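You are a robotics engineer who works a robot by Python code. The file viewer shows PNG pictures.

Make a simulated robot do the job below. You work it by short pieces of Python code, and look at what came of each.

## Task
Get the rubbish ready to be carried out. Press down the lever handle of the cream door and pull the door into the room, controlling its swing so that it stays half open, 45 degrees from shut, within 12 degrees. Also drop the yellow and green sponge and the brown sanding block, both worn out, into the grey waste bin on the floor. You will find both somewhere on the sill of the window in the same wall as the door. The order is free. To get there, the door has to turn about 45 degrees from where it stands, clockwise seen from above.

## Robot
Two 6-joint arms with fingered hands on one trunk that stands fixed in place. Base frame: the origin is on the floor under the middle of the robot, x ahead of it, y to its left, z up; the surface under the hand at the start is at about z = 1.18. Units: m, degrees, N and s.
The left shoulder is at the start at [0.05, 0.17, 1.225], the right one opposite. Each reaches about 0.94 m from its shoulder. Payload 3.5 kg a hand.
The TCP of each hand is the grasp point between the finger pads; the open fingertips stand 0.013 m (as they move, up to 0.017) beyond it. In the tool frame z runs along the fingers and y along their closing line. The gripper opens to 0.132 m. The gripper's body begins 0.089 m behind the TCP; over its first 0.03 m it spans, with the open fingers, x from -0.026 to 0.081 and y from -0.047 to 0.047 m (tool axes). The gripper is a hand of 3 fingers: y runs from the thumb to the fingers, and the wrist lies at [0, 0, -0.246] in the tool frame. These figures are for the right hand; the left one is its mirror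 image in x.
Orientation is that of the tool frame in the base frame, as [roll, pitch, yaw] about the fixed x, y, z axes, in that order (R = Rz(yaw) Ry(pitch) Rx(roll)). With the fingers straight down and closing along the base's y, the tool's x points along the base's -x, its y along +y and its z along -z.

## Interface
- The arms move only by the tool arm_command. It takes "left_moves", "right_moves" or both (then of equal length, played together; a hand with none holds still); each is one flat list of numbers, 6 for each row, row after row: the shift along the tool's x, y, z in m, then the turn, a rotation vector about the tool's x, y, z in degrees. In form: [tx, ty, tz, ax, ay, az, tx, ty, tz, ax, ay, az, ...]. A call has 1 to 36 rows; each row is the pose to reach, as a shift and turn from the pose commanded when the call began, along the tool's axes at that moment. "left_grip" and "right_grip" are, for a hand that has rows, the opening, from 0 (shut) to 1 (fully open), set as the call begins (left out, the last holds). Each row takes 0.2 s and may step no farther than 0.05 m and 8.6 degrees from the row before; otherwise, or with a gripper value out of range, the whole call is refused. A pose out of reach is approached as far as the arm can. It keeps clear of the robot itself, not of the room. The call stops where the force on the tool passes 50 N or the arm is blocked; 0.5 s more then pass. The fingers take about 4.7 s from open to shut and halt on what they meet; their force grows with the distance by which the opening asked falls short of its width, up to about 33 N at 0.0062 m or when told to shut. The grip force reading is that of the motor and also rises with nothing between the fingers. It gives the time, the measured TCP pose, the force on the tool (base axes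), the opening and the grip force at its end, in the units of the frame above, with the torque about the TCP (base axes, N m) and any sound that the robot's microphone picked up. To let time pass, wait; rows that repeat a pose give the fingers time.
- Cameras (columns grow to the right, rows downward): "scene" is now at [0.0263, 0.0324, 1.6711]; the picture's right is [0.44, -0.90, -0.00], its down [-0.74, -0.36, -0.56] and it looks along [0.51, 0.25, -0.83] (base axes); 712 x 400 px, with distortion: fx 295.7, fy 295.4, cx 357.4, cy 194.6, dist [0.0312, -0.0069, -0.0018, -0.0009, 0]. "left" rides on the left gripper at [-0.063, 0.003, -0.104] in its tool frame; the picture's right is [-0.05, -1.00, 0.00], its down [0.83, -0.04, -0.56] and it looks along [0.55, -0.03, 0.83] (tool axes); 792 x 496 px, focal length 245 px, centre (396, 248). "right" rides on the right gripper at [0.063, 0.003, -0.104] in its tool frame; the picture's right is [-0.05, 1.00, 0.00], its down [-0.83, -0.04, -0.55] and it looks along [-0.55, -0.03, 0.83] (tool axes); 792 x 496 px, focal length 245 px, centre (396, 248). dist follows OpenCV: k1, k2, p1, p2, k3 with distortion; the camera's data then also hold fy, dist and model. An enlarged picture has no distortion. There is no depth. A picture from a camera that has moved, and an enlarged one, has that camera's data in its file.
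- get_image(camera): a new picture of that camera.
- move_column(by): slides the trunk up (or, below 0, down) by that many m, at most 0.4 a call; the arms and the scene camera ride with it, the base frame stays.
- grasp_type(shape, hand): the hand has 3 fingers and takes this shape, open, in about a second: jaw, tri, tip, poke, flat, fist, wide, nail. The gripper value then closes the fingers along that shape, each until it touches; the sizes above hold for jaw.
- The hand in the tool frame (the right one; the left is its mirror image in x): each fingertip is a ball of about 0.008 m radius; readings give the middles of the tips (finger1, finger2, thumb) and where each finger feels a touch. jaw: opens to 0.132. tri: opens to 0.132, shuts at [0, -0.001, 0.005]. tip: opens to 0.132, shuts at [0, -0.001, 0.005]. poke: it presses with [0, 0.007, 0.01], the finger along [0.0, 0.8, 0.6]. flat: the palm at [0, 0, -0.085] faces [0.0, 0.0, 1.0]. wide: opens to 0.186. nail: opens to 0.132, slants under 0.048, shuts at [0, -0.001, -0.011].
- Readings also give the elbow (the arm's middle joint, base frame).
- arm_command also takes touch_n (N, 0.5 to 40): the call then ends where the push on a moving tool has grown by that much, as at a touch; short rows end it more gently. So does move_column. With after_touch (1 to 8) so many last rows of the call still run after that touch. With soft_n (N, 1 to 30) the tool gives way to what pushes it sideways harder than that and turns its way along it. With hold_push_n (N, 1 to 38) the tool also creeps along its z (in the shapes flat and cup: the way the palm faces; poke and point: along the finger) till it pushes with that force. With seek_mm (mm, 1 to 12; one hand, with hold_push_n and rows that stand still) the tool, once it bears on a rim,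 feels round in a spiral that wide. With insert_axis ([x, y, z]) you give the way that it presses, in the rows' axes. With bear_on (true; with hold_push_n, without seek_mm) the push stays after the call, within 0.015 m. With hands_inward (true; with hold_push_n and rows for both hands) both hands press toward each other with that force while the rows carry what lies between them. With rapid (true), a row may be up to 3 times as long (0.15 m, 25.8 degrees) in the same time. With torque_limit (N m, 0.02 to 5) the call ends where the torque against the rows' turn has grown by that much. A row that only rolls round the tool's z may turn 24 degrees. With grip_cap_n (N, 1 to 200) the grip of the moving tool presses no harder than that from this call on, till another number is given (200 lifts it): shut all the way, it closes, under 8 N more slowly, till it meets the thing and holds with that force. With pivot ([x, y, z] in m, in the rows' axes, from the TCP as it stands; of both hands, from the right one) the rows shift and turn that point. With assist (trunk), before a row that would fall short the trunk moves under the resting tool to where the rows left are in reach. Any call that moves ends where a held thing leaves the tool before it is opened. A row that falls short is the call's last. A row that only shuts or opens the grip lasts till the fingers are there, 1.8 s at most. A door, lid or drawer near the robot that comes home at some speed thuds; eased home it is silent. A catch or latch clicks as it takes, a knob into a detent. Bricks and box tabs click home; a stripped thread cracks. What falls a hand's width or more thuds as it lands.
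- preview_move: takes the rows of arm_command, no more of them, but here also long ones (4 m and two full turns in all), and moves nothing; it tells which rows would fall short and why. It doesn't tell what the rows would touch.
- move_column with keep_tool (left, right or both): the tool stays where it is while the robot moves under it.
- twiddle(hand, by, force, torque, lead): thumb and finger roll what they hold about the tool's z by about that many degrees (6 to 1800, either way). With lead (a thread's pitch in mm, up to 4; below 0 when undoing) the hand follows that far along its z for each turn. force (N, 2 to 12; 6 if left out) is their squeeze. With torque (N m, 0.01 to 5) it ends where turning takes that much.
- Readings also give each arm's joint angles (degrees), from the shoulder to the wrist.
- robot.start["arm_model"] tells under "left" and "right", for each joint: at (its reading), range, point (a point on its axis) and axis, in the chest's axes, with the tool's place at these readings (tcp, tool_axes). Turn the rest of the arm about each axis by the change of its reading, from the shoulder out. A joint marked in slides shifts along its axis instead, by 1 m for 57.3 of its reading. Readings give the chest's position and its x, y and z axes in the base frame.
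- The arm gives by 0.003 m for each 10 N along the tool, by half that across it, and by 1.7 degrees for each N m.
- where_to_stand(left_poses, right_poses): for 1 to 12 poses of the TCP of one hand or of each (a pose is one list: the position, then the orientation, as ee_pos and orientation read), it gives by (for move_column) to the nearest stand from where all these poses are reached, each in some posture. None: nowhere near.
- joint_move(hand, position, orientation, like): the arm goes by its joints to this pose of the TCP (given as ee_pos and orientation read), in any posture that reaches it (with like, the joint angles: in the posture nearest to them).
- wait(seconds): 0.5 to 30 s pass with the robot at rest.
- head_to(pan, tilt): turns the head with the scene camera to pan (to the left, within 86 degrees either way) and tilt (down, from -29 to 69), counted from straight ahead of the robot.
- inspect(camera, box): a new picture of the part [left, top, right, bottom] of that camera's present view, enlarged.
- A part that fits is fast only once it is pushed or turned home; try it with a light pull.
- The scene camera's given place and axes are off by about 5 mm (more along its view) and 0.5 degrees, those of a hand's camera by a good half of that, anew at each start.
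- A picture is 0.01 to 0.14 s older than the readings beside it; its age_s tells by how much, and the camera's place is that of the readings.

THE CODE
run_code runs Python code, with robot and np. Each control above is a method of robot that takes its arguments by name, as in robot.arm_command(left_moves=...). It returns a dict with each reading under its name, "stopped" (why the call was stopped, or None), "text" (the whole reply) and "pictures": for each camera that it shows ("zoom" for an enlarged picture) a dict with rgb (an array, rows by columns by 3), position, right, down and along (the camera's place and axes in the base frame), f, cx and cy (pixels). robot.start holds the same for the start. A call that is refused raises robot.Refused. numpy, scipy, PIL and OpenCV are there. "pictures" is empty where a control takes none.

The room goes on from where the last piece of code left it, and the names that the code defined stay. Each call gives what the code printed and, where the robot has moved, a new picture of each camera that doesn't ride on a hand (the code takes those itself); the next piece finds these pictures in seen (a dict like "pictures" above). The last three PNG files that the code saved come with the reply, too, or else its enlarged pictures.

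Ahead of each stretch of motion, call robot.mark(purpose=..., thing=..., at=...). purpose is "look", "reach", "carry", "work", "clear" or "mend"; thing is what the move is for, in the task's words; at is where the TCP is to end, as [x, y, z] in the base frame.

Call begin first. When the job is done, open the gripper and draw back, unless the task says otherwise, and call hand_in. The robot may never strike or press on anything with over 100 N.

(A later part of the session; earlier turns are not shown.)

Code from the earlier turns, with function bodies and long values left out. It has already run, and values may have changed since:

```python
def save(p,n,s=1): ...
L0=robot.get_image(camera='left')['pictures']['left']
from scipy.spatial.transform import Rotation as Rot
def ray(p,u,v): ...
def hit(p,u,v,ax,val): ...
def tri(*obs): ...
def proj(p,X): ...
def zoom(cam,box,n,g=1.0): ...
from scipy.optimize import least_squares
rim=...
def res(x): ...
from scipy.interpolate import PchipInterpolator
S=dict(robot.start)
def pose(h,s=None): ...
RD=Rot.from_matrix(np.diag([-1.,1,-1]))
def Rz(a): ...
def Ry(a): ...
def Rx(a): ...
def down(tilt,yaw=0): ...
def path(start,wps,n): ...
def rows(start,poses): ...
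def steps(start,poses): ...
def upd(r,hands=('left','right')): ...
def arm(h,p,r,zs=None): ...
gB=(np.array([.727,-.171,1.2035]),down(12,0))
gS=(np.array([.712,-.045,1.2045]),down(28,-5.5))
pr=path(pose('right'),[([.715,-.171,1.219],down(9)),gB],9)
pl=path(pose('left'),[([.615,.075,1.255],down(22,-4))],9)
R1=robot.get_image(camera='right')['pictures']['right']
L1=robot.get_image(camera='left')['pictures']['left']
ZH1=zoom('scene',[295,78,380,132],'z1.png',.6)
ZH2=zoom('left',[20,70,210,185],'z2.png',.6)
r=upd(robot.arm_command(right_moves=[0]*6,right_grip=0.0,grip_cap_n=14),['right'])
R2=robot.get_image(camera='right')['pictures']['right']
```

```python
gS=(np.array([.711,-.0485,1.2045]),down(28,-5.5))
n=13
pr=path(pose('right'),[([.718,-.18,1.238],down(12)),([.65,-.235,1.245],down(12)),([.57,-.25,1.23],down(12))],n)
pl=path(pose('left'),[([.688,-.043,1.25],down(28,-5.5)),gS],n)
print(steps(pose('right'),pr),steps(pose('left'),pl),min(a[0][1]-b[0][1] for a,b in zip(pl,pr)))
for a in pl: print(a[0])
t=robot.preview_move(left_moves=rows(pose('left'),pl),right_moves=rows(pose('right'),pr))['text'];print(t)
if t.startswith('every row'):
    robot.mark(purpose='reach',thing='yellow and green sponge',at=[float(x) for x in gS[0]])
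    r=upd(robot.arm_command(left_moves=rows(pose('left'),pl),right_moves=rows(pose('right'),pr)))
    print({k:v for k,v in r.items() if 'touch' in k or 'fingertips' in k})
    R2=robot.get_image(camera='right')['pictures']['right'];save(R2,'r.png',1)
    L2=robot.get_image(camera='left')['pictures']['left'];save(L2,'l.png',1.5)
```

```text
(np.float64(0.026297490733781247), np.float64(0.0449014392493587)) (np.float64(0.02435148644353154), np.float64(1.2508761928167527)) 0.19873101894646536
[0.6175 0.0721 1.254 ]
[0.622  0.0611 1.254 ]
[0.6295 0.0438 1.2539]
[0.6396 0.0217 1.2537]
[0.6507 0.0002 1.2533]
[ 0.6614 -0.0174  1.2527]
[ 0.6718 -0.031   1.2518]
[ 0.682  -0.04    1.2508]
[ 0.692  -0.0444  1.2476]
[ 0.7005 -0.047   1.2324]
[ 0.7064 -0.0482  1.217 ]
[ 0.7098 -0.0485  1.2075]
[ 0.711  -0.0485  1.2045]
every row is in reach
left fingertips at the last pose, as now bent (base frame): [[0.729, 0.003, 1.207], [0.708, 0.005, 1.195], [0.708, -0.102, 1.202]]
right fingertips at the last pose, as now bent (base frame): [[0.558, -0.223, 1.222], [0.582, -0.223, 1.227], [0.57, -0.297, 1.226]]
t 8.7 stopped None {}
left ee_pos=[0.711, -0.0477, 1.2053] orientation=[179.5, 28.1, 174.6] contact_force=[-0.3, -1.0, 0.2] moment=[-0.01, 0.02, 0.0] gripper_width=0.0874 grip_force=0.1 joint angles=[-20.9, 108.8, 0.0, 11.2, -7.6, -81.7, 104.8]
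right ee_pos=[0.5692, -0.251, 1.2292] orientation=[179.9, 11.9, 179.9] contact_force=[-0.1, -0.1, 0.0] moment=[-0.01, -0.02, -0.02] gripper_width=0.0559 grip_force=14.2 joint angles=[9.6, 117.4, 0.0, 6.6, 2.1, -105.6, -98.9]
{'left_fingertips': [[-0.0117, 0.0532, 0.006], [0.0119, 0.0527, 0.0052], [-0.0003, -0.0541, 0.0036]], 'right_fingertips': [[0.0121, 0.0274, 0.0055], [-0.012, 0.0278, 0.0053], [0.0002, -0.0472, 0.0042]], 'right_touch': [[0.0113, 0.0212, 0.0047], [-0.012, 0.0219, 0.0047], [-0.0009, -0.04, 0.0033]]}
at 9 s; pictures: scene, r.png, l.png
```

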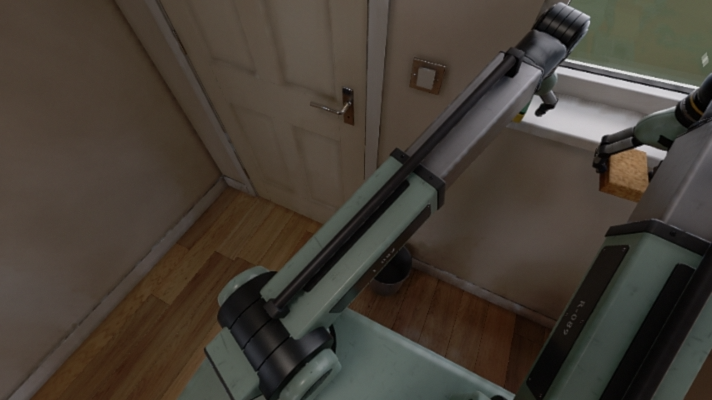

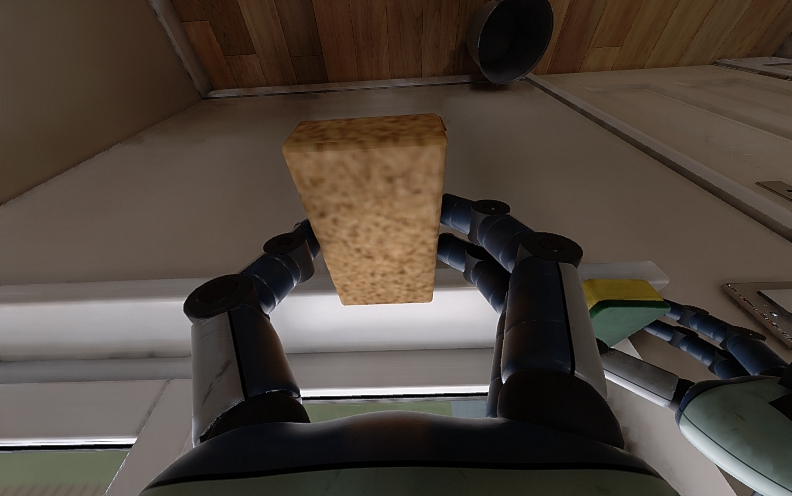

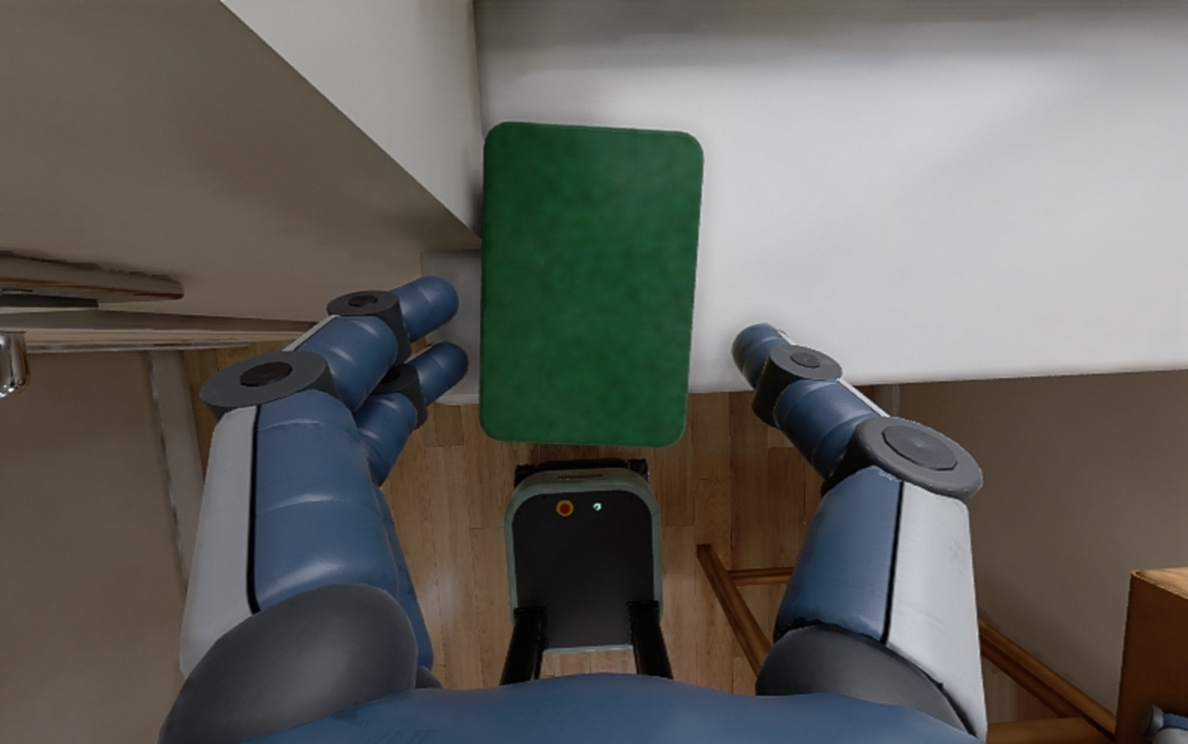

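```python
p,R=pose('left')
tp=[(p+np.array([0,0,-.005*min(1,k/2)]),R) for k in range(1,9)]
r=upd(robot.arm_command(left_moves=rows((p,R),tp),left_grip=0.0,grip_cap_n=10),['left'])
print({k:v for k,v in r.items() if 'touch' in k or 'fingertips' in k})
L3=robot.get_image(camera='left')['pictures']['left'];save(L3,'l.png',1)
for n_,a,b in [('lever end',(156,187),(88,358)),('plate TL',(391,68),(100,108)),('plate TR',(472,90),(262,107)),('plate BL',(404,327),(619,263)),('keyhole',(437,287),(593,240)),('neck',(428,190),(437,212))]:
    print(n_,tri((ZH1,*a),(ZH2,*b)))
```

```text
t 11.0 stopped None {}
left ee_pos=[0.7127, -0.0479, 1.2005] orientation=[179.5, 28.1, 174.5] contact_force=[0.4, -0.2, 1.0] moment=[0.0, 0.02, 0.0] gripper_width=0.0567 grip_force=0.1 joint angles=[-20.9, 108.3, 0.0, 11.2, -7.7, -81.2, 104.9]
{'left_fingertips': [[-0.0119, 0.0247, 0.0058], [0.0124, 0.0256, 0.0056], [-0.0001, -0.0524, 0.0036]], 'left_touch': [None, [0.0163, 0.025, 0.0148], None], 'right_fingertips': [[0.0121, 0.0274, 0.0055], [-0.012, 0.0278, 0.0053], [0.0002, -0.0472, 0.0042]], 'right_touch': [[0.0113, 0.0208, 0.0053], [-0.0116, 0.0222, 0.0049], [0.0001, -0.0401, 0.0041]]}
lever end (array([0.7006, 0.5447, 1.0124]), [0.0053375927628971235, 0.005337592762897019])
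plate TL (array([0.7501, 0.4445, 1.0741]), [0.003612607299951324, 0.0036126072999515648])
plate TR (array([0.7502, 0.4046, 1.0745]), [0.002656194644246247, 0.002656194644246335])
plate BL (array([0.7501, 0.4449, 0.9243]), [0.0031147482640870427, 0.003114748264087127])
keyhole (array([0.7495, 0.4253, 0.9577]), [0.00307864586135375, 0.0030786458613540177])
neck (array([0.7426, 0.4234, 1.0181]), [0.0010444888355055717, 0.0010444888355054323])
at 11 s; pictures: scene, l.png
```

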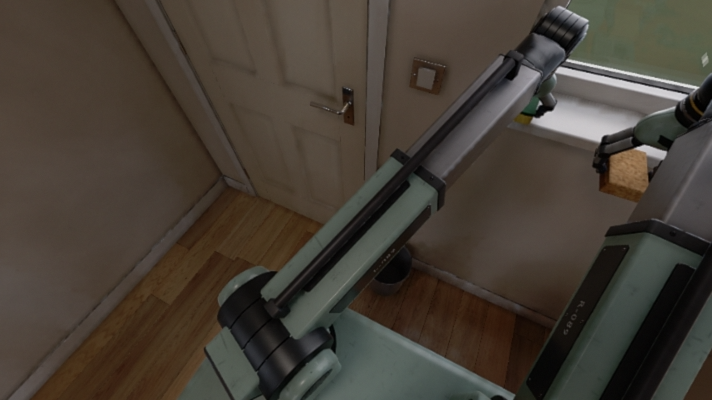

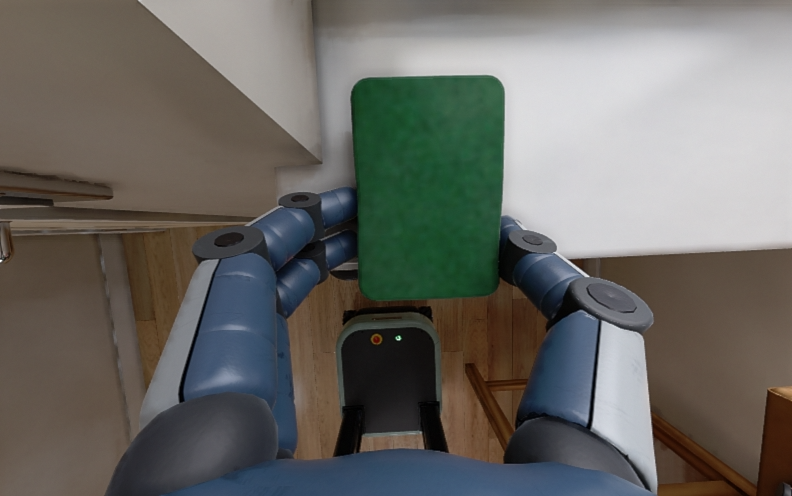

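```python
r=robot.get_image(camera='left');print(r['text']);save(r['pictures']['left'],'l.png',1)
```

```text
taken
at 11 s; pictures: l.png
```

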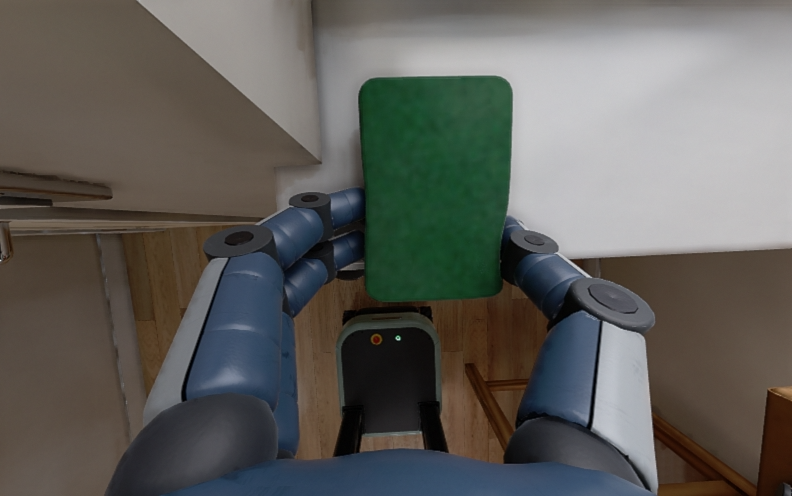

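```python
r=upd(robot.wait(seconds=0.5),['left']);print({k:v for k,v in r.items() if k.startswith('left') and ('touch' in k or 'fingertips' in k)})
L3=robot.get_image(camera='left')['pictures']['left'];save(L3,'l.png',1)
```

```text
t 11.9 stopped None {}
left ee_pos=[0.7126, -0.0477, 1.2009] orientation=[179.5, 28.1, 174.5] contact_force=[-1.0, 0.4, 3.3] moment=[0.1, 0.01, 0.01] gripper_width=0.0474 grip_force=0.1 joint angles=[-20.9, 108.4, 0.0, 11.2, -7.7, -81.3, 104.9]
{'left_fingertips': [[-0.0117, 0.0181, 0.0055], [0.0118, 0.0179, 0.0065], [-0.0002, -0.0534, 0.0038]], 'left_touch': [None, [0.0154, 0.0169, 0.0151], None]}
at 12 s; pictures: scene, l.png
```

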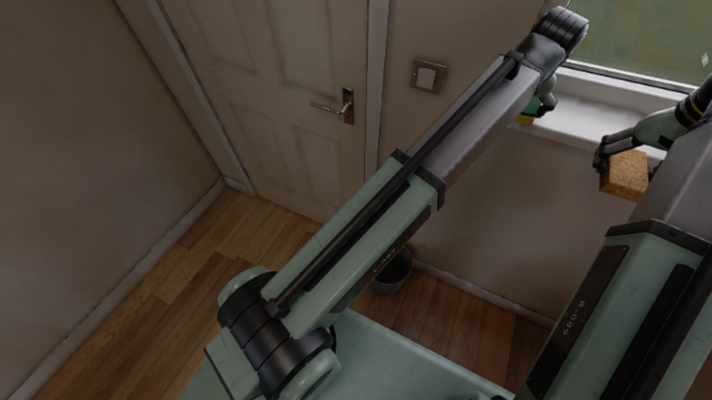

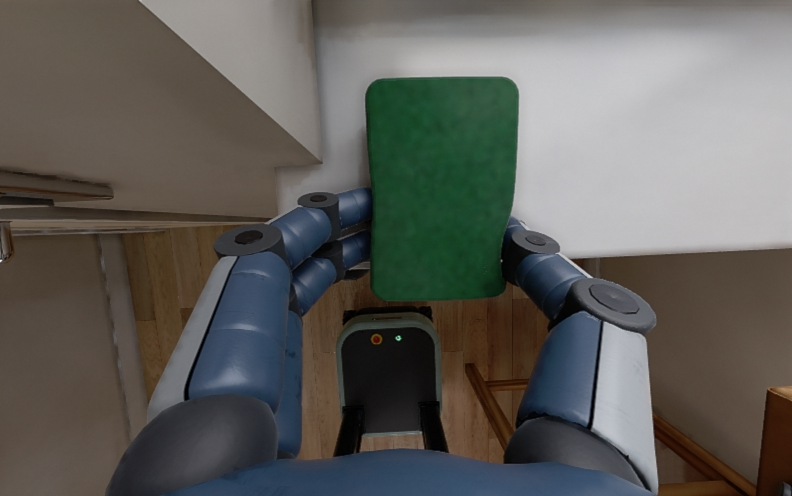

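```python
p,R=pose('left')
tgt=p+np.array([-.004,0,.03])
robot.mark(purpose='carry',thing='yellow and green sponge',at=[float(x) for x in tgt])
r=upd(robot.arm_command(left_moves=rows((p,R),path((p,R),[(tgt,R)],5))),['left']);print({k:v for k,v in r.items() if k.startswith('left') and ('touch' in k or 'fingertips' in k)})
L3=robot.get_image(camera='left')['pictures']['left'];save(L3,'l.png',1)
z=zoom('right',[540,230,792,420],'z1.png',.7)
```

```text
t 13.6 stopped None {}
left ee_pos=[0.7065, -0.0489, 1.2309] orientation=[179.5, 28.1, 174.5] contact_force=[0.0, -0.9, 0.7] moment=[-0.03, -0.01, 0.0] gripper_width=0.0319 grip_force=9.8 joint angles=[-21.1, 111.1, 0.0, 11.5, -7.7, -84.0, 104.7]
{'left_fingertips': [[-0.012, 0.0034, 0.0042], [0.0119, 0.0034, 0.0047], [0.0, -0.0456, 0.0042]]}
z1.png (496, 792, 3) 638.6 -241.8 47.0
at 14 s; pictures: scene, l.png, z1.png
```

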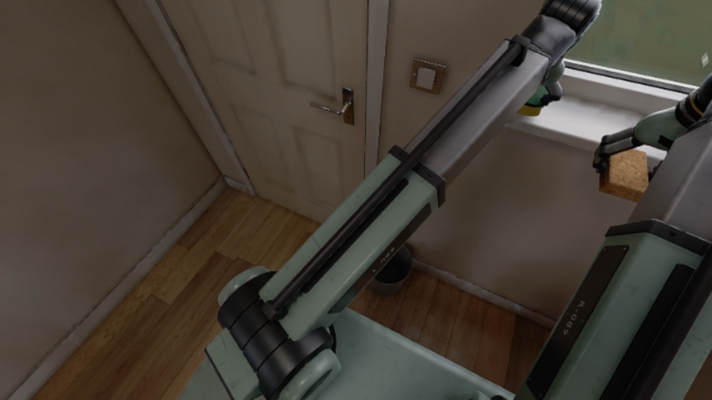

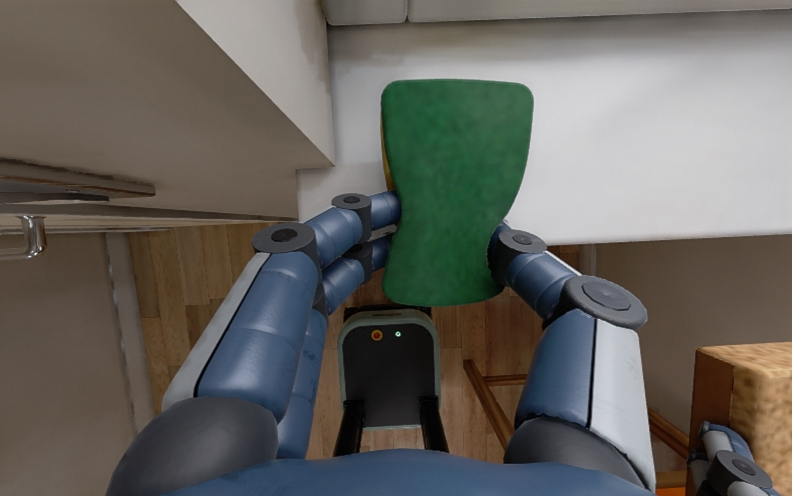

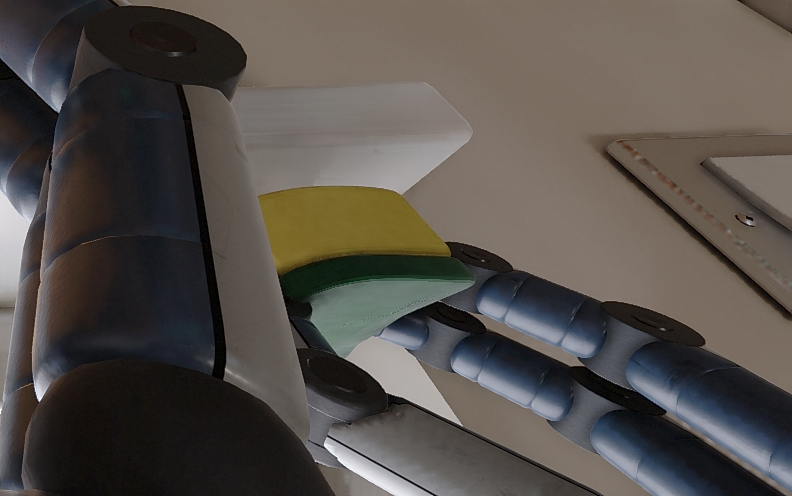

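```python
print('table leg',hit(L1,722/1.5,480/1.5,2,0),hit(L0,735/1.5,350/1.5,2,0),'table corner',tri((L0,1120/1.5,503/1.5),(L1,1178/1.5,624/1.5)))
print('chest corner',[hit(L0,482/1.5,585/1.5,2,z) for z in (1.05,1.1)])
Lb=(np.array([.577,.166,.67]),down(24,0))
Rw=(np.array([.56,-.10,.78]),down(12,8))
print(arm('left',*Lb),arm('right',*Rw))
n=23
pl=path(pose('left'),[([.61,-.035,1.235],down(28,-5)),([.572,.04,1.19],down(27,-3)),([.57,.13,1.02],down(26,-1)),Lb],n)
pr=path(pose('right'),[([.565,-.225,1.05],down(12,2)),Rw],n)
print(steps(pose('right'),pr),steps(pose('left'),pl),min(a[0][1]-b[0][1] for a,b in zip(pl,pr)))
t=robot.preview_move(left_moves=rows(pose('left'),pl),right_moves=rows(pose('right'),pr))['text'];print(t)
```

```text
table leg [-0.124  -0.4584  0.    ] [-0.1185 -0.4577  0.    ] table corner (array([-0.0384, -1.0878,  0.7836]), [6.113225903576205e-05, 6.113225903606122e-05])
chest corner [array([0.0624, 0.3047, 1.05  ]), array([0.1659, 0.2801, 1.1   ])]
{'wrist': array([0.477, 0.166, 0.895]), 'L': np.float64(0.54), 'yaw': np.float64(-0.5), 'pitch': np.float64(-37.7), 'bend': np.float64(28.3)} {'wrist': array([ 0.509, -0.107,  1.021]), 'L': np.float64(0.507), 'yaw': np.float64(7.8), 'pitch': np.float64(-23.8), 'bend': np.float64(54.2)}
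(np.float64(0.030132465396532533), np.float64(0.6340907733337124)) (np.float64(0.049292194180643366), np.float64(1.1938937801174208)) 0.20202712734329714
left hand would fall short: row 11, 12, 13, 14 (row 11: joint 3 at its end (1 is at the shoulder); short by 0.025 m and 0.0 degrees; another posture of the arm reaches the last pose; with assist the robot looks for a place from which the rows are in reach)
left fingertips at the last pose, as now bent (base frame): [[0.591, 0.168, 0.668], [0.569, 0.168, 0.659], [0.58, 0.119, 0.665]]
right fingertips at the last pose, as now bent (base frame): [[0.547, -0.075, 0.773], [0.57, -0.072, 0.778], [0.568, -0.147, 0.776]]
at 14 s; pictures: scene
```

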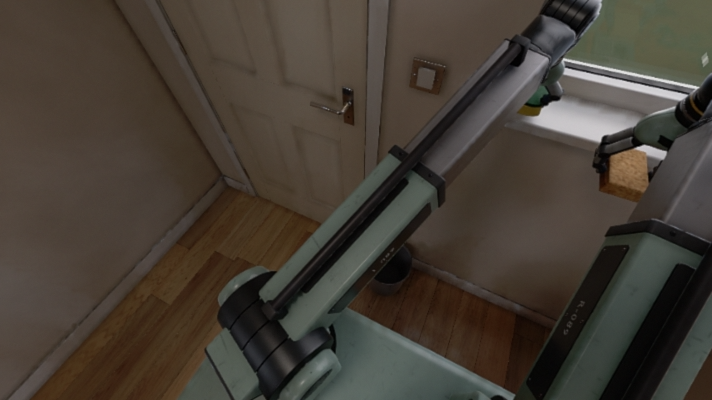

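```python
Lb=(np.array([.58,.167,.675]),down(14,0))
n=24
pl=path(pose('left'),[([.612,-.035,1.235],down(23,-5)),([.58,.05,1.195],down(17,-3)),([.58,.135,1.02],down(14,-1)),Lb],n)
pr=path(pose('right'),[([.568,-.225,1.05],down(11,2)),Rw],n)
print(steps(pose('right'),pr),steps(pose('left'),pl),min(a[0][1]-b[0][1] for a,b in zip(pl,pr)))
t=robot.preview_move(left_moves=rows(pose('left'),pl),right_moves=rows(pose('right'),pr))['text'];print(t)
if t.startswith('every row'):
    robot.mark(purpose='carry',thing='yellow and green sponge and brown sanding block',at=[.58,.167,.275])
    r=upd(robot.arm_command(left_moves=rows(pose('left'),pl),right_moves=rows(pose('right'),pr)))
    L4=robot.get_image(camera='left')['pictures']['left'];save(L4,'l.png',1)
    R4=robot.get_image(camera='right')['pictures']['right'];save(R4,'r.png',1)
```

```text
(np.float64(0.028943124550254773), np.float64(0.6279754874676415)) (np.float64(0.04857805694907141), np.float64(2.9100773321622118)) 0.20202236201624332
every row is in reach
left fingertips at the last pose, as now bent (base frame): [[0.594, 0.169, 0.671], [0.571, 0.169, 0.665], [0.582, 0.12, 0.669]]
right fingertips at the last pose, as now bent (base frame): [[0.547, -0.075, 0.773], [0.57, -0.072, 0.778], [0.568, -0.147, 0.776]]
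t 19.1 stopped None {}
left ee_pos=[0.5812, 0.1662, 0.6728] orientation=[-179.6, 13.9, -179.9] contact_force=[0.2, 0.4, 0.0] moment=[-0.02, -0.01, -0.01] gripper_width=0.0288 grip_force=9.5 joint angles=[-0.3, 56.5, 0.0, 8.4, 0.4, -42.7, 90.0]
right ee_pos=[0.5597, -0.1013, 0.7818] orientation=[-179.9, 12.0, -171.9] contact_force=[0.5, 0.2, 0.3] moment=[-0.01, -0.03, -0.01] gripper_width=0.0559 grip_force=14.2 joint angles=[-7.8, 66.4, 0.0, 4.9, 0.0, -54.4, -90.3]
at 19 s; pictures: scene, l.png, r.png
```

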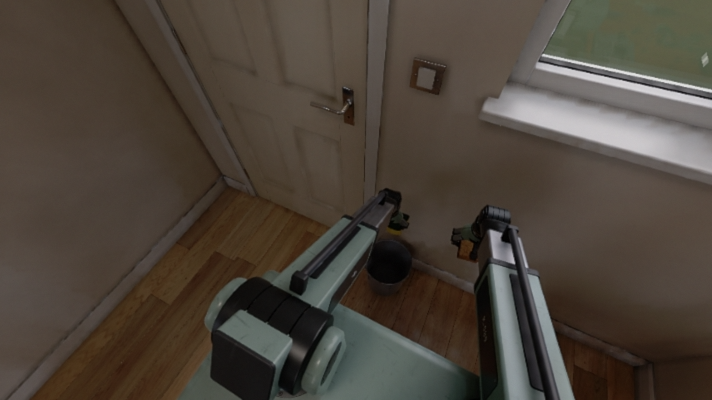

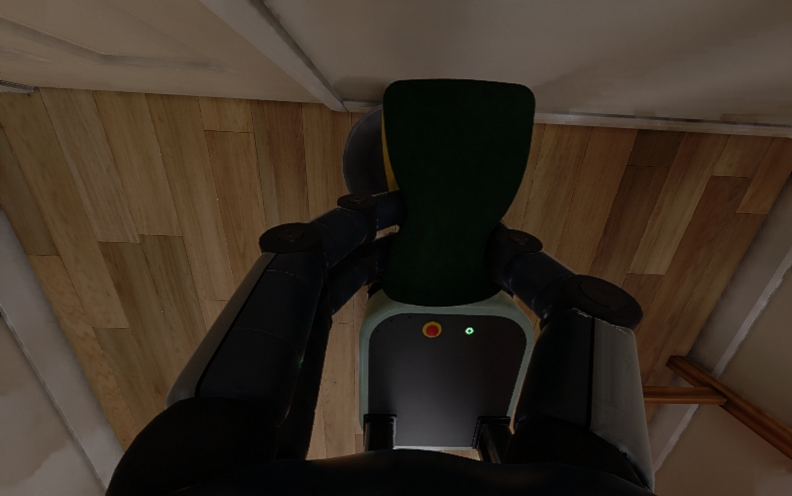

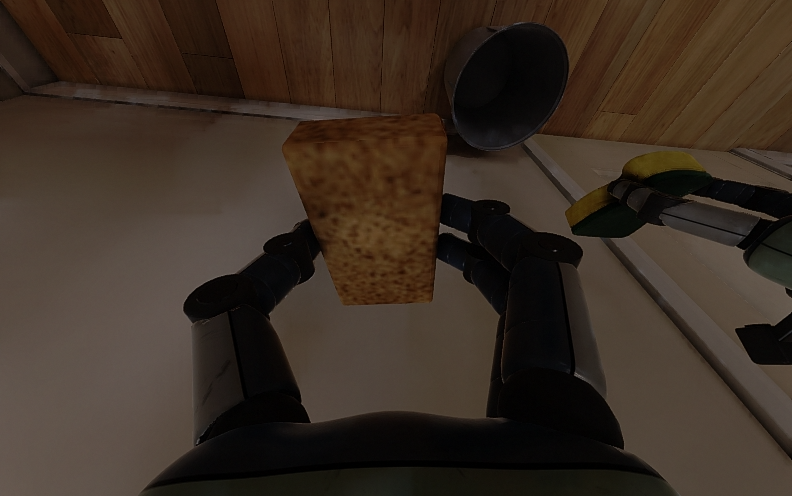

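```python
rim+= [(R4,[(568,65),(525,22),(492,150),(451,108)]),(L4,[(342,160),(360,120)])]
s=least_squares(res,[.6,.15,.26,.12]);print('bin',s.x,np.abs(s.fun).max())
P1=seen['scene']
ZD1=zoom('scene',[130,0,400,250],'z1.png',.6)
ZD2=zoom('scene',[205,140,385,245],'z2.png',.6)
ZD3=zoom('scene',[140,0,260,100],'z3.png',.6)
```

```text
bin [0.6023 0.1465 0.2616 0.1193] 0.010148782130072337
z1.png (398, 712, 3) 475.7 501.3 308.4
z2.png (398, 712, 3) 1120.1 589.5 206.4
z3.png (398, 712, 3) 1192.5 978.7 770.9
at 19 s; pictures: z1.png, z2.png, z3.png
```

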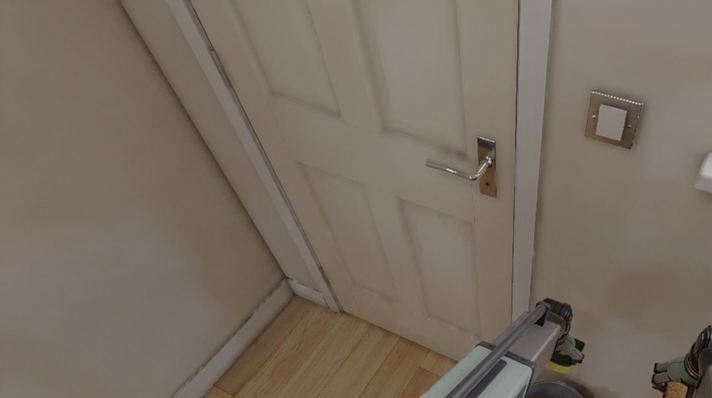

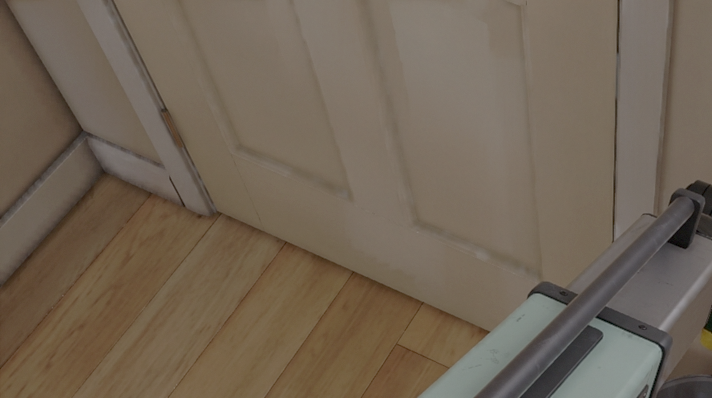

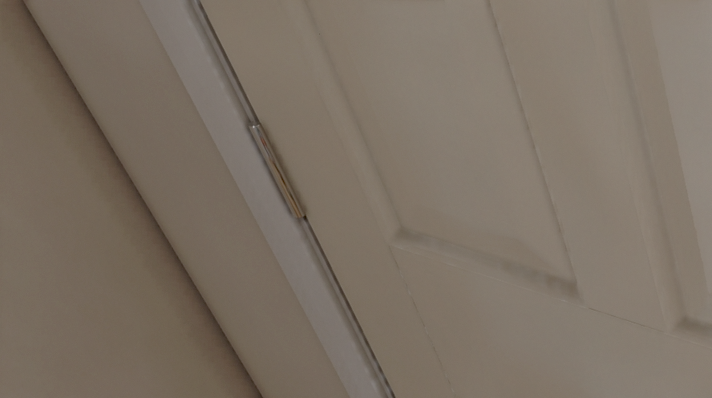

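```python
robot.mark(purpose='carry',thing='yellow and green sponge',at=[.581,.166,.273])
r=upd(robot.move_column(by=-0.4));print(S['chest position'])
L5=robot.get_image(camera='left')['pictures']['left']
R5=robot.get_image(camera='right')['pictures']['right']
def saveg(p,n,g=.55,s=1): save({'rgb':255*(p['rgb']/255.)**g},n,s)
saveg(L5,'l.png');saveg(R5,'r.png')
```

```text
t 25.5 stopped None {}
left ee_pos=[0.582, 0.1659, 0.2733] orientation=[-179.6, 13.9, -179.9] contact_force=[0.1, -0.2, 0.3] moment=[-0.01, -0.01, 0.01] gripper_width=0.0288 grip_force=10.1 joint angles=[-0.3, 56.6, 0.0, 8.4, 0.4, -42.8, 90.0]
right ee_pos=[0.5614, -0.1013, 0.381] orientation=[-179.9, 12.0, -171.9] contact_force=[-0.2, -0.4, 0.3] moment=[0.0, 0.02, 0.04] gripper_width=0.0559 grip_force=13.6 joint angles=[-7.7, 66.6, 0.0, 4.9, 0.0, -54.5, -90.3]
[-0.0005, 0.0006, 0.8238]
at 26 s; pictures: scene, l.png, r.png
```

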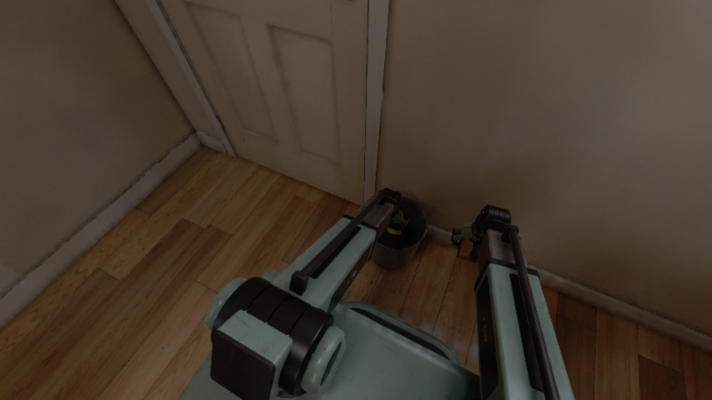

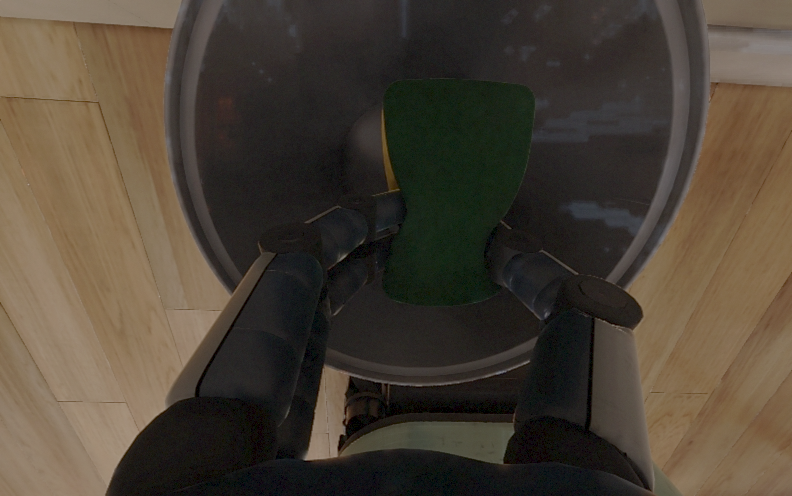

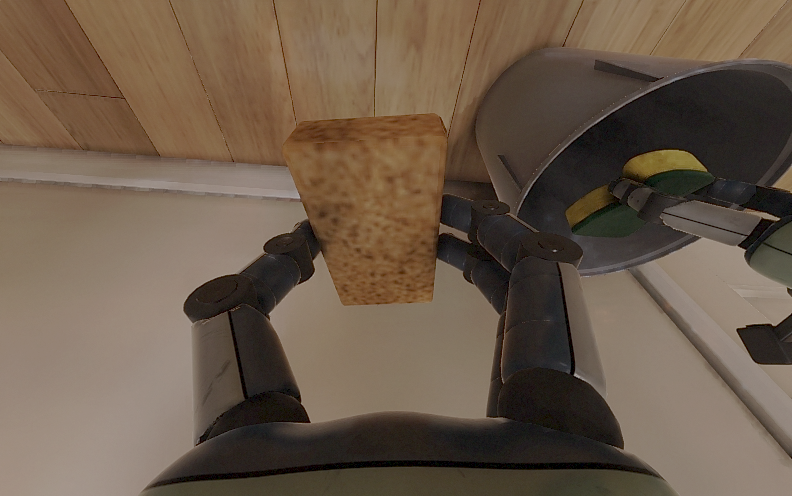

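```python
robot.mark(purpose='clear',thing='yellow and green sponge',at=[.582,.166,.273])
r=upd(robot.arm_command(left_moves=[0]*6,left_grip=0.62),['left']);print([l for l in r['text'].split('\n') if 'sound' in l or 'thud' in l or 'left_f' in l])
L6=robot.get_image(camera='left')['pictures']['left'];saveg(L6,'l.png')
```

```text
t 26.6 stopped None {'heard': 'thud'}
left ee_pos=[0.5822, 0.1659, 0.2728] orientation=[-179.6, 13.9, -179.9] contact_force=[0.1, 0.6, 0.1] moment=[0.0, 0.01, 0.04] gripper_width=0.0815 grip_force=0.2 joint angles=[-0.3, 56.6, 0.0, 8.4, 0.4, -42.8, 90.0]
['left_fingertips: [[-0.0126, 0.0501, 0.005], [0.0119, 0.0488, 0.0052], [0.0001, -0.0495, 0.0045]]', 'heard: thud']
at 27 s; pictures: scene, l.png
```

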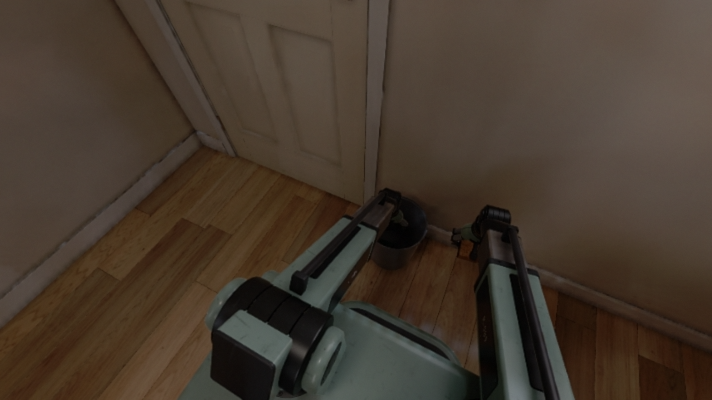

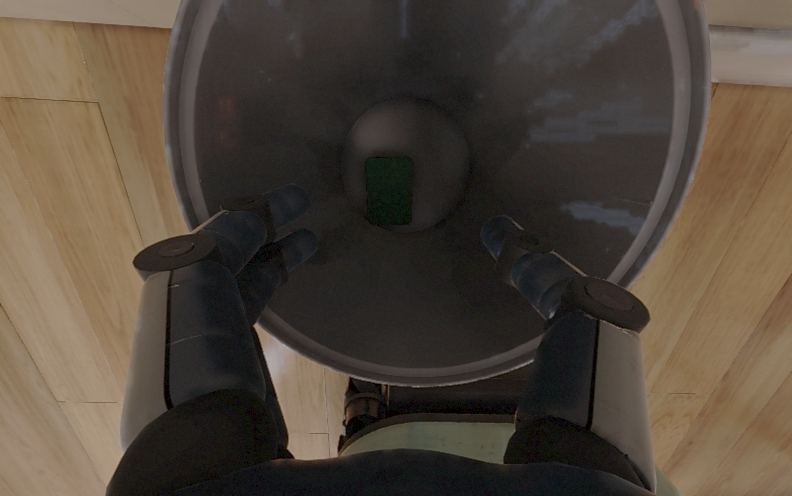

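```python
P2=seen['scene']
ZD4=zoom('scene',[180,80,290,170],'z1.png',.5)
print('hinge',[hit(ZD3,u,v,0,.745) for u,v in [(255,125),(302,218)]],[hit(ZD2,u,v,0,.745) for u,v in [(163,110),(182,146)]],'edge',hit(ZH1,570,100,0,.753))
def ik(p,R,zs=.824):
    w=np.array(p)-R.apply([0,0,.246]);d=w-np.array([.05,.17,zs]);L=np.linalg.norm(d)
    q1=np.degrees(np.arctan2(d[1],d[0]));pt=np.degrees(np.arcsin(d[2]/L))
    M=(Rz(q1)*Ry(-pt)).inv()*R*(Ry(-90)*RD).inv()
    a,b,c=M.as_euler('XYX',degrees=True)
    return np.array([q1,90+pt,L,-a,-b,90-c]).round(3)
print(ik(*pose('left')))
RH=Rot.from_matrix(np.array([[0,0,1.],[1,0,0],[0,1,0]]))
H=np.array([.745,1.135,0]);PIV=np.array([.70,.424,1.015]);G=np.array([.70,.512,1.015])
def door(g,Rg,lev,ang):
    Q=Rx(-lev);p=PIV+Q.apply(g-PIV);D=Rz(-ang)
    return H+D.apply(p-H),D*Q*Rg
for yaw,pit in [(30,0),(32,10)]:
    Rg=Rz(yaw)*Ry(pit)*RH
    print(yaw,pit,'pre',ik(G-Rg.apply([0,0,.07]),Rg))
    for lev,ang in [(0,0),(20,0),(40,0),(40,5),(0,10),(0,20),(0,30),(0,40),(0,45)]:
        q=door(G,Rg,lev,ang);print(lev,ang,q[0],ik(*q))
```

```text
z1.png (398, 712, 3) 1312.5 893.1 504.8
hinge [array([0.745 , 1.1475, 1.0847]), array([0.745 , 1.1461, 0.9923])] [array([0.745 , 1.1471, 0.2768]), array([0.745 , 1.1441, 0.1838])] edge [0.753  0.3581 1.0796]
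[ -0.301  56.562   0.567   0.448 -42.66   90.06 ]
30 0 pre [ 26.055 114.51    0.46   -9.438 -24.806   8.58 ]
0 0 [0.7   0.512 1.015] [ 26.62  111.345   0.525  -9.218 -21.598   8.58 ]
20 0 [0.7    0.5067 0.9849] [ 26.84  112.512   0.53   -3.018 -32.399  20.325]
40 0 [0.7    0.4914 0.9584] [ 27.471 113.437   0.537   5.083 -42.331  31.08 ]
40 5 [0.6441 0.4978 0.9584] [ 34.049 115.335   0.499  20.005 -46.493  16.947]
0 10 [0.5925 0.5293 1.015 ] [ 41.468 114.688   0.457  43.276 -32.268 -38.525]
0 20 [0.4896 0.565  1.015 ] [ 60.737 115.316   0.447  70.734 -55.103 -58.577]
0 30 [0.3945 0.618  1.015 ] [ 77.595 112.608   0.497  85.167 -78.562 -66.908]
0 40 [0.3101 0.6867 1.015 ] [ 88.177 108.843   0.591  92.657 -97.736 -70.977]
0 45 [0.2727 0.7263 1.015 ] [  91.383  107.119    0.649   94.946 -105.638  -72.202]
32 10 pre [ 24.64  120.064   0.491 -11.159 -40.685   9.792]
0 0 [0.7   0.512 1.015] [ 25.666 115.355   0.546 -10.681 -35.889   9.792]
20 0 [0.7    0.5067 0.9849] [ 27.424 116.063   0.558   0.165 -46.041  17.818]
40 0 [0.7    0.4914 0.9584] [ 29.403 116.072   0.568  11.203 -54.92   26.706]
40 5 [0.6441 0.4978 0.9584] [ 35.67  117.891   0.534  22.198 -59.556  15.891]
0 10 [0.5925 0.5293 1.015 ] [ 40.189 119.321   0.477  26.762 -43.055 -23.494]
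0 20 [0.4896 0.565  1.015 ] [ 59.539 120.312   0.463  56.25  -60.902 -46.792]
0 30 [0.3945 0.618  1.015 ] [ 76.883 117.379   0.508  74.017 -81.477 -60.092]
0 40 [0.3101 0.6867 1.015 ] [ 87.902 112.994   0.598  82.999 -99.268 -68.091]
0 45 [0.2727 0.7263 1.015 ] [  91.257  110.935    0.654   85.476 -106.772  -70.986]
at 27 s; pictures: z1.png
```

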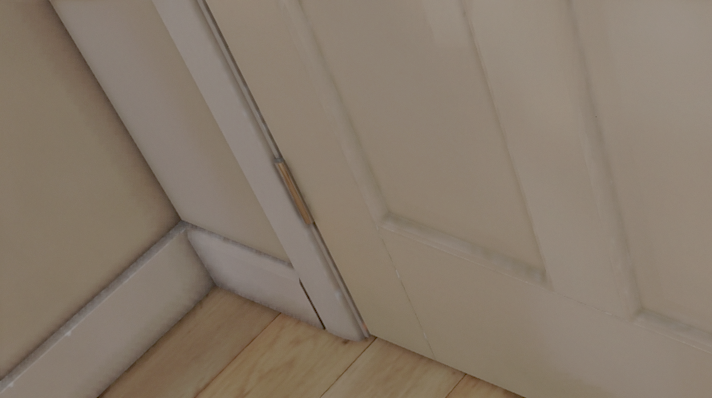

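```python
print('hinge',tri((ZD2,163,110),(ZD4,279,161)),tri((ZD2,182,146),(ZD4,309,223)))
Rg=Rz(32)*Ry(10)*RH
pre=(G-Rg.apply([0,0,.06]),Rg)
p0,R0_=pose('left');rv=(R0_.inv()*Rg).as_rotvec()
f=lambda s:R0_*Rot.from_rotvec(rv*s)
n=30
pl=path(pose('left'),[([.588,.195,.38],f(.03)),([.615,.39,.66],f(.33)),([.63,.46,.90],f(.72)),pre],n)
Rb=(np.array([.593,.152,.268]),down(12,25))
pr=path(pose('right'),[([.585,.10,.345],down(12,22)),Rb],n)
for a in pl[::2]: print(a[0],ik(*a))
print(steps(pose('right'),pr),steps(pose('left'),pl))
t=robot.preview_move(left_moves=rows(pose('left'),pl),right_moves=rows(pose('right'),pr))['text'];print(t)
```

```text
hinge (array([0.7385, 1.137 , 0.2895]), [1.3972345829127187e-05, 1.3972345829283834e-05]) (array([0.7331, 1.1279, 0.2063]), [0.0011593359753918882, 0.0011593359753917806])
[0.5823 0.1663 0.2751] [ -0.259  56.755   0.566   0.434 -42.846  90.015]
[0.5831 0.17   0.293 ] [  0.083  58.325   0.557   0.273 -44.334  89.647]
[0.5849 0.1785 0.3285] [  0.831  61.555   0.54   -0.248 -47.31   88.81 ]
[0.588  0.1947 0.3793] [  2.172  66.484   0.519  -1.289 -51.657  87.127]
[0.5929 0.2276 0.4411] [  4.879  72.88    0.499  -3.139 -56.66   83.305]
[0.5996 0.2786 0.5059] [  8.957  79.749   0.487  -5.805 -60.674  76.814]
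[0.6066 0.3329 0.5696] [ 13.074  86.308   0.482  -8.592 -62.94   69.152]
[0.6131 0.3786 0.6361] [ 16.2    92.796   0.481 -11.266 -64.008  61.594]
[0.6182 0.4089 0.7097] [ 17.763  99.605   0.48  -14.115 -64.411  54.628]
[0.6224 0.4336 0.7893] [ 18.944 106.265   0.479 -16.894 -62.555  46.44 ]
[0.6273 0.4533 0.8684] [ 20.275 112.004   0.48  -18.3   -58.217  37.061]
[0.6338 0.4665 0.9332] [ 21.731 115.836   0.485 -17.684 -52.478  27.948]
[0.6411 0.4745 0.9793] [ 23.097 117.856   0.49  -15.608 -46.757  19.974]
[0.6466 0.4787 1.009 ] [ 24.159 118.861   0.495 -13.058 -42.451  13.745]
[0.6495 0.4805 1.0236] [ 24.733 119.28    0.498 -11.319 -40.217  10.25 ]
(np.float64(0.015395339625380913), np.float64(1.0783471647702116)) (np.float64(0.0420981436572044), np.float64(6.364114558143842))
every row is in reach
left fingertips at the last pose, as now bent (base frame): [[0.665, 0.476, 1.075], [0.653, 0.496, 1.074], [0.644, 0.477, 0.976]]
right fingertips at the last pose, as now bent (base frame): [[0.572, 0.172, 0.261], [0.593, 0.182, 0.266], [0.613, 0.11, 0.265]]
at 27 s; pictures: scene
```

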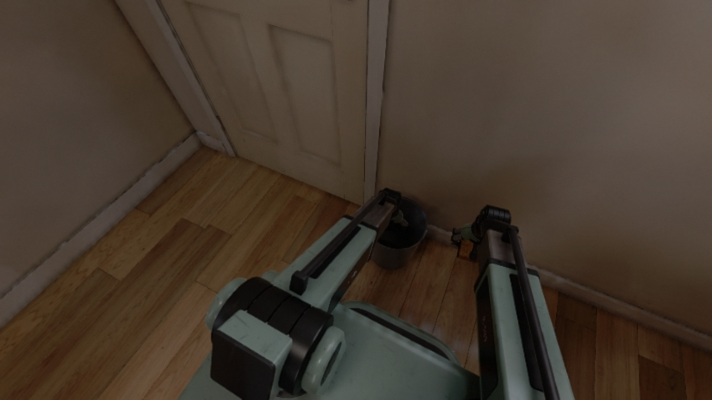

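```python
print('max x of camera corner',max((a[0]+a[1].apply([-.081,s,-.089]))[0] for a in pl for s in (-.047,.047)))
robot.mark(purpose='carry',thing='brown sanding block',at=[float(x) for x in Rb[0]])
r=upd(robot.arm_command(left_moves=rows(pose('left'),pl),right_moves=rows(pose('right'),pr),left_grip=0.40))
L7=robot.get_image(camera='left')['pictures']['left'];saveg(L7,'l.png',.6,1.5)
R7=robot.get_image(camera='right')['pictures']['right'];saveg(R7,'r.png')
```

```text
max x of camera corner 0.6565934019631384
t 33.6 stopped None {}
left ee_pos=[0.6478, 0.4803, 1.0258] orientation=[99.9, 0.0, 121.9] contact_force=[0.4, 0.2, 0.6] moment=[0.03, 0.04, -0.01] gripper_width=0.0524 grip_force=0.0 joint angles=[24.8, 119.6, 0.0, 4.3, -10.9, -39.9, 9.6]
right ee_pos=[0.5932, 0.1516, 0.2698] orientation=[-179.9, 12.2, -155.3] contact_force=[0.0, 0.1, -1.7] moment=[-0.04, -0.01, 0.0] gripper_width=0.0559 grip_force=14.4 joint angles=[-31.2, 61.6, 0.0, 13.7, -1.9, -49.6, -82.4]
at 34 s; pictures: scene, l.png, r.png
```

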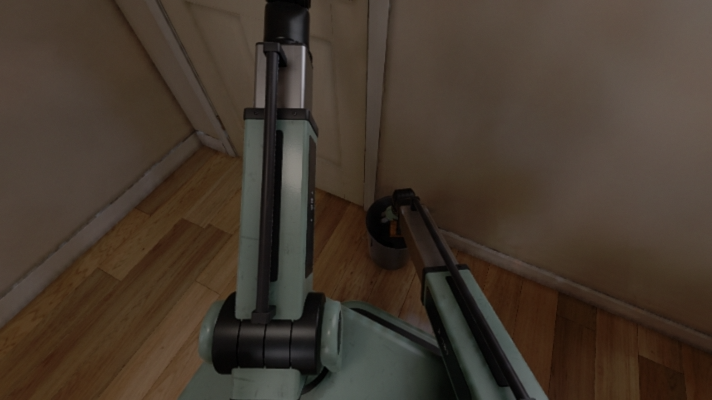

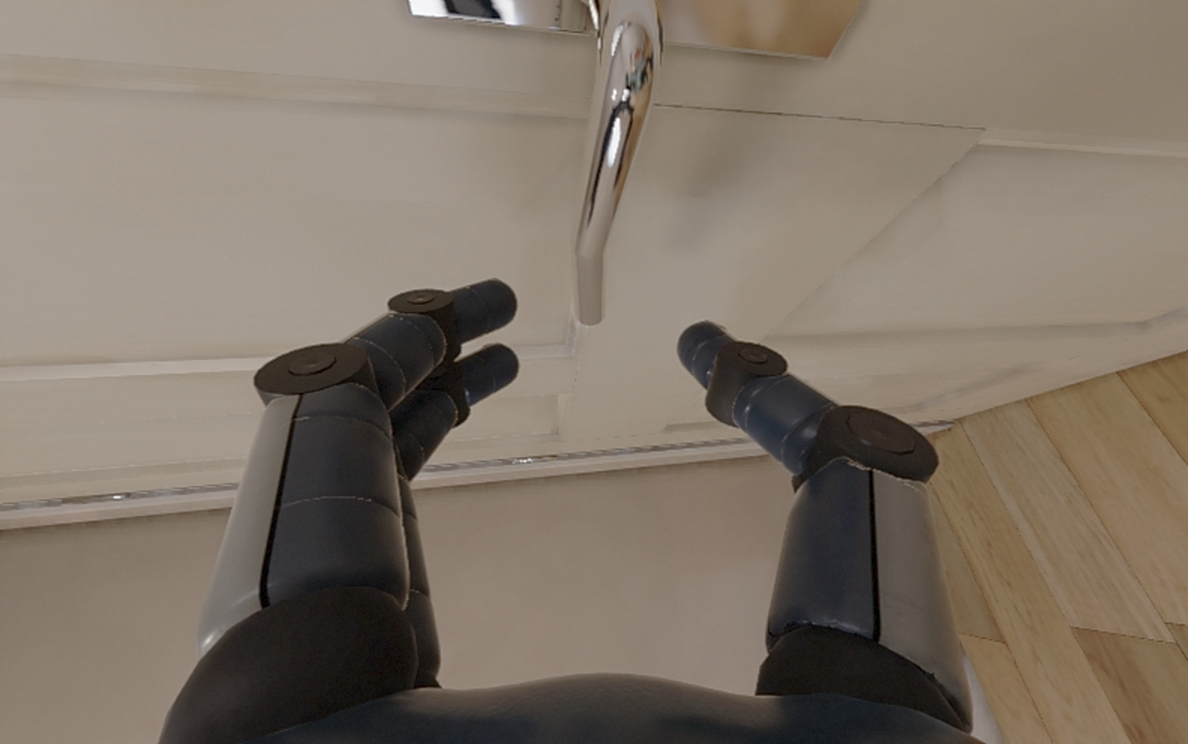

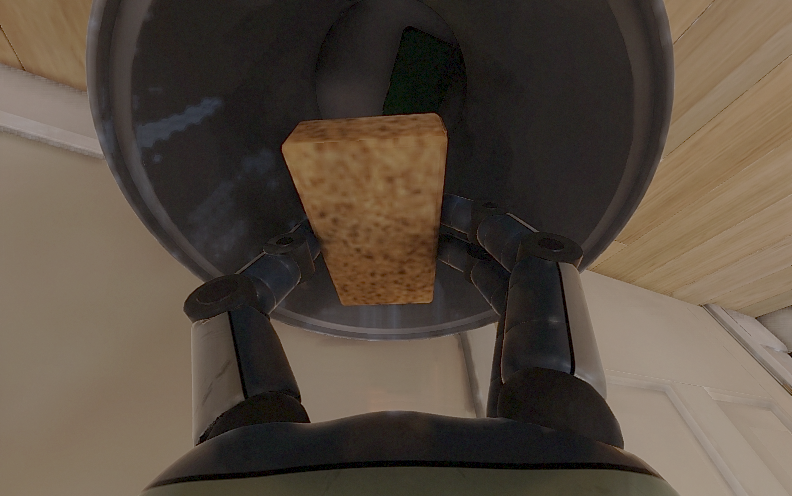

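```python
robot.mark(purpose='clear',thing='brown sanding block',at=[float(x) for x in Rb[0]])
r=upd(robot.arm_command(right_moves=[0]*6,right_grip=0.68),['right'])
R8=robot.get_image(camera='right')['pictures']['right'];saveg(R8,'r.png')
L7=robot.get_image(camera='left')['pictures']['left']
ZH3=zoom('left',[230,0,600,232],'z1.png',.7)
```

```text
t 35.0 stopped None {'heard': 'thud'}
right ee_pos=[0.5932, 0.1516, 0.27] orientation=[-179.9, 12.2, -155.3] contact_force=[0.3, 0.6, -0.6] moment=[0.01, 0.0, 0.01] gripper_width=0.0905 grip_force=0.1 joint angles=[-31.3, 61.6, 0.0, 13.7, -1.9, -49.6, -82.4]
z1.png (496, 792, 3) 523.0 355.4 530.2
at 35 s; pictures: scene, r.png, z1.png
```

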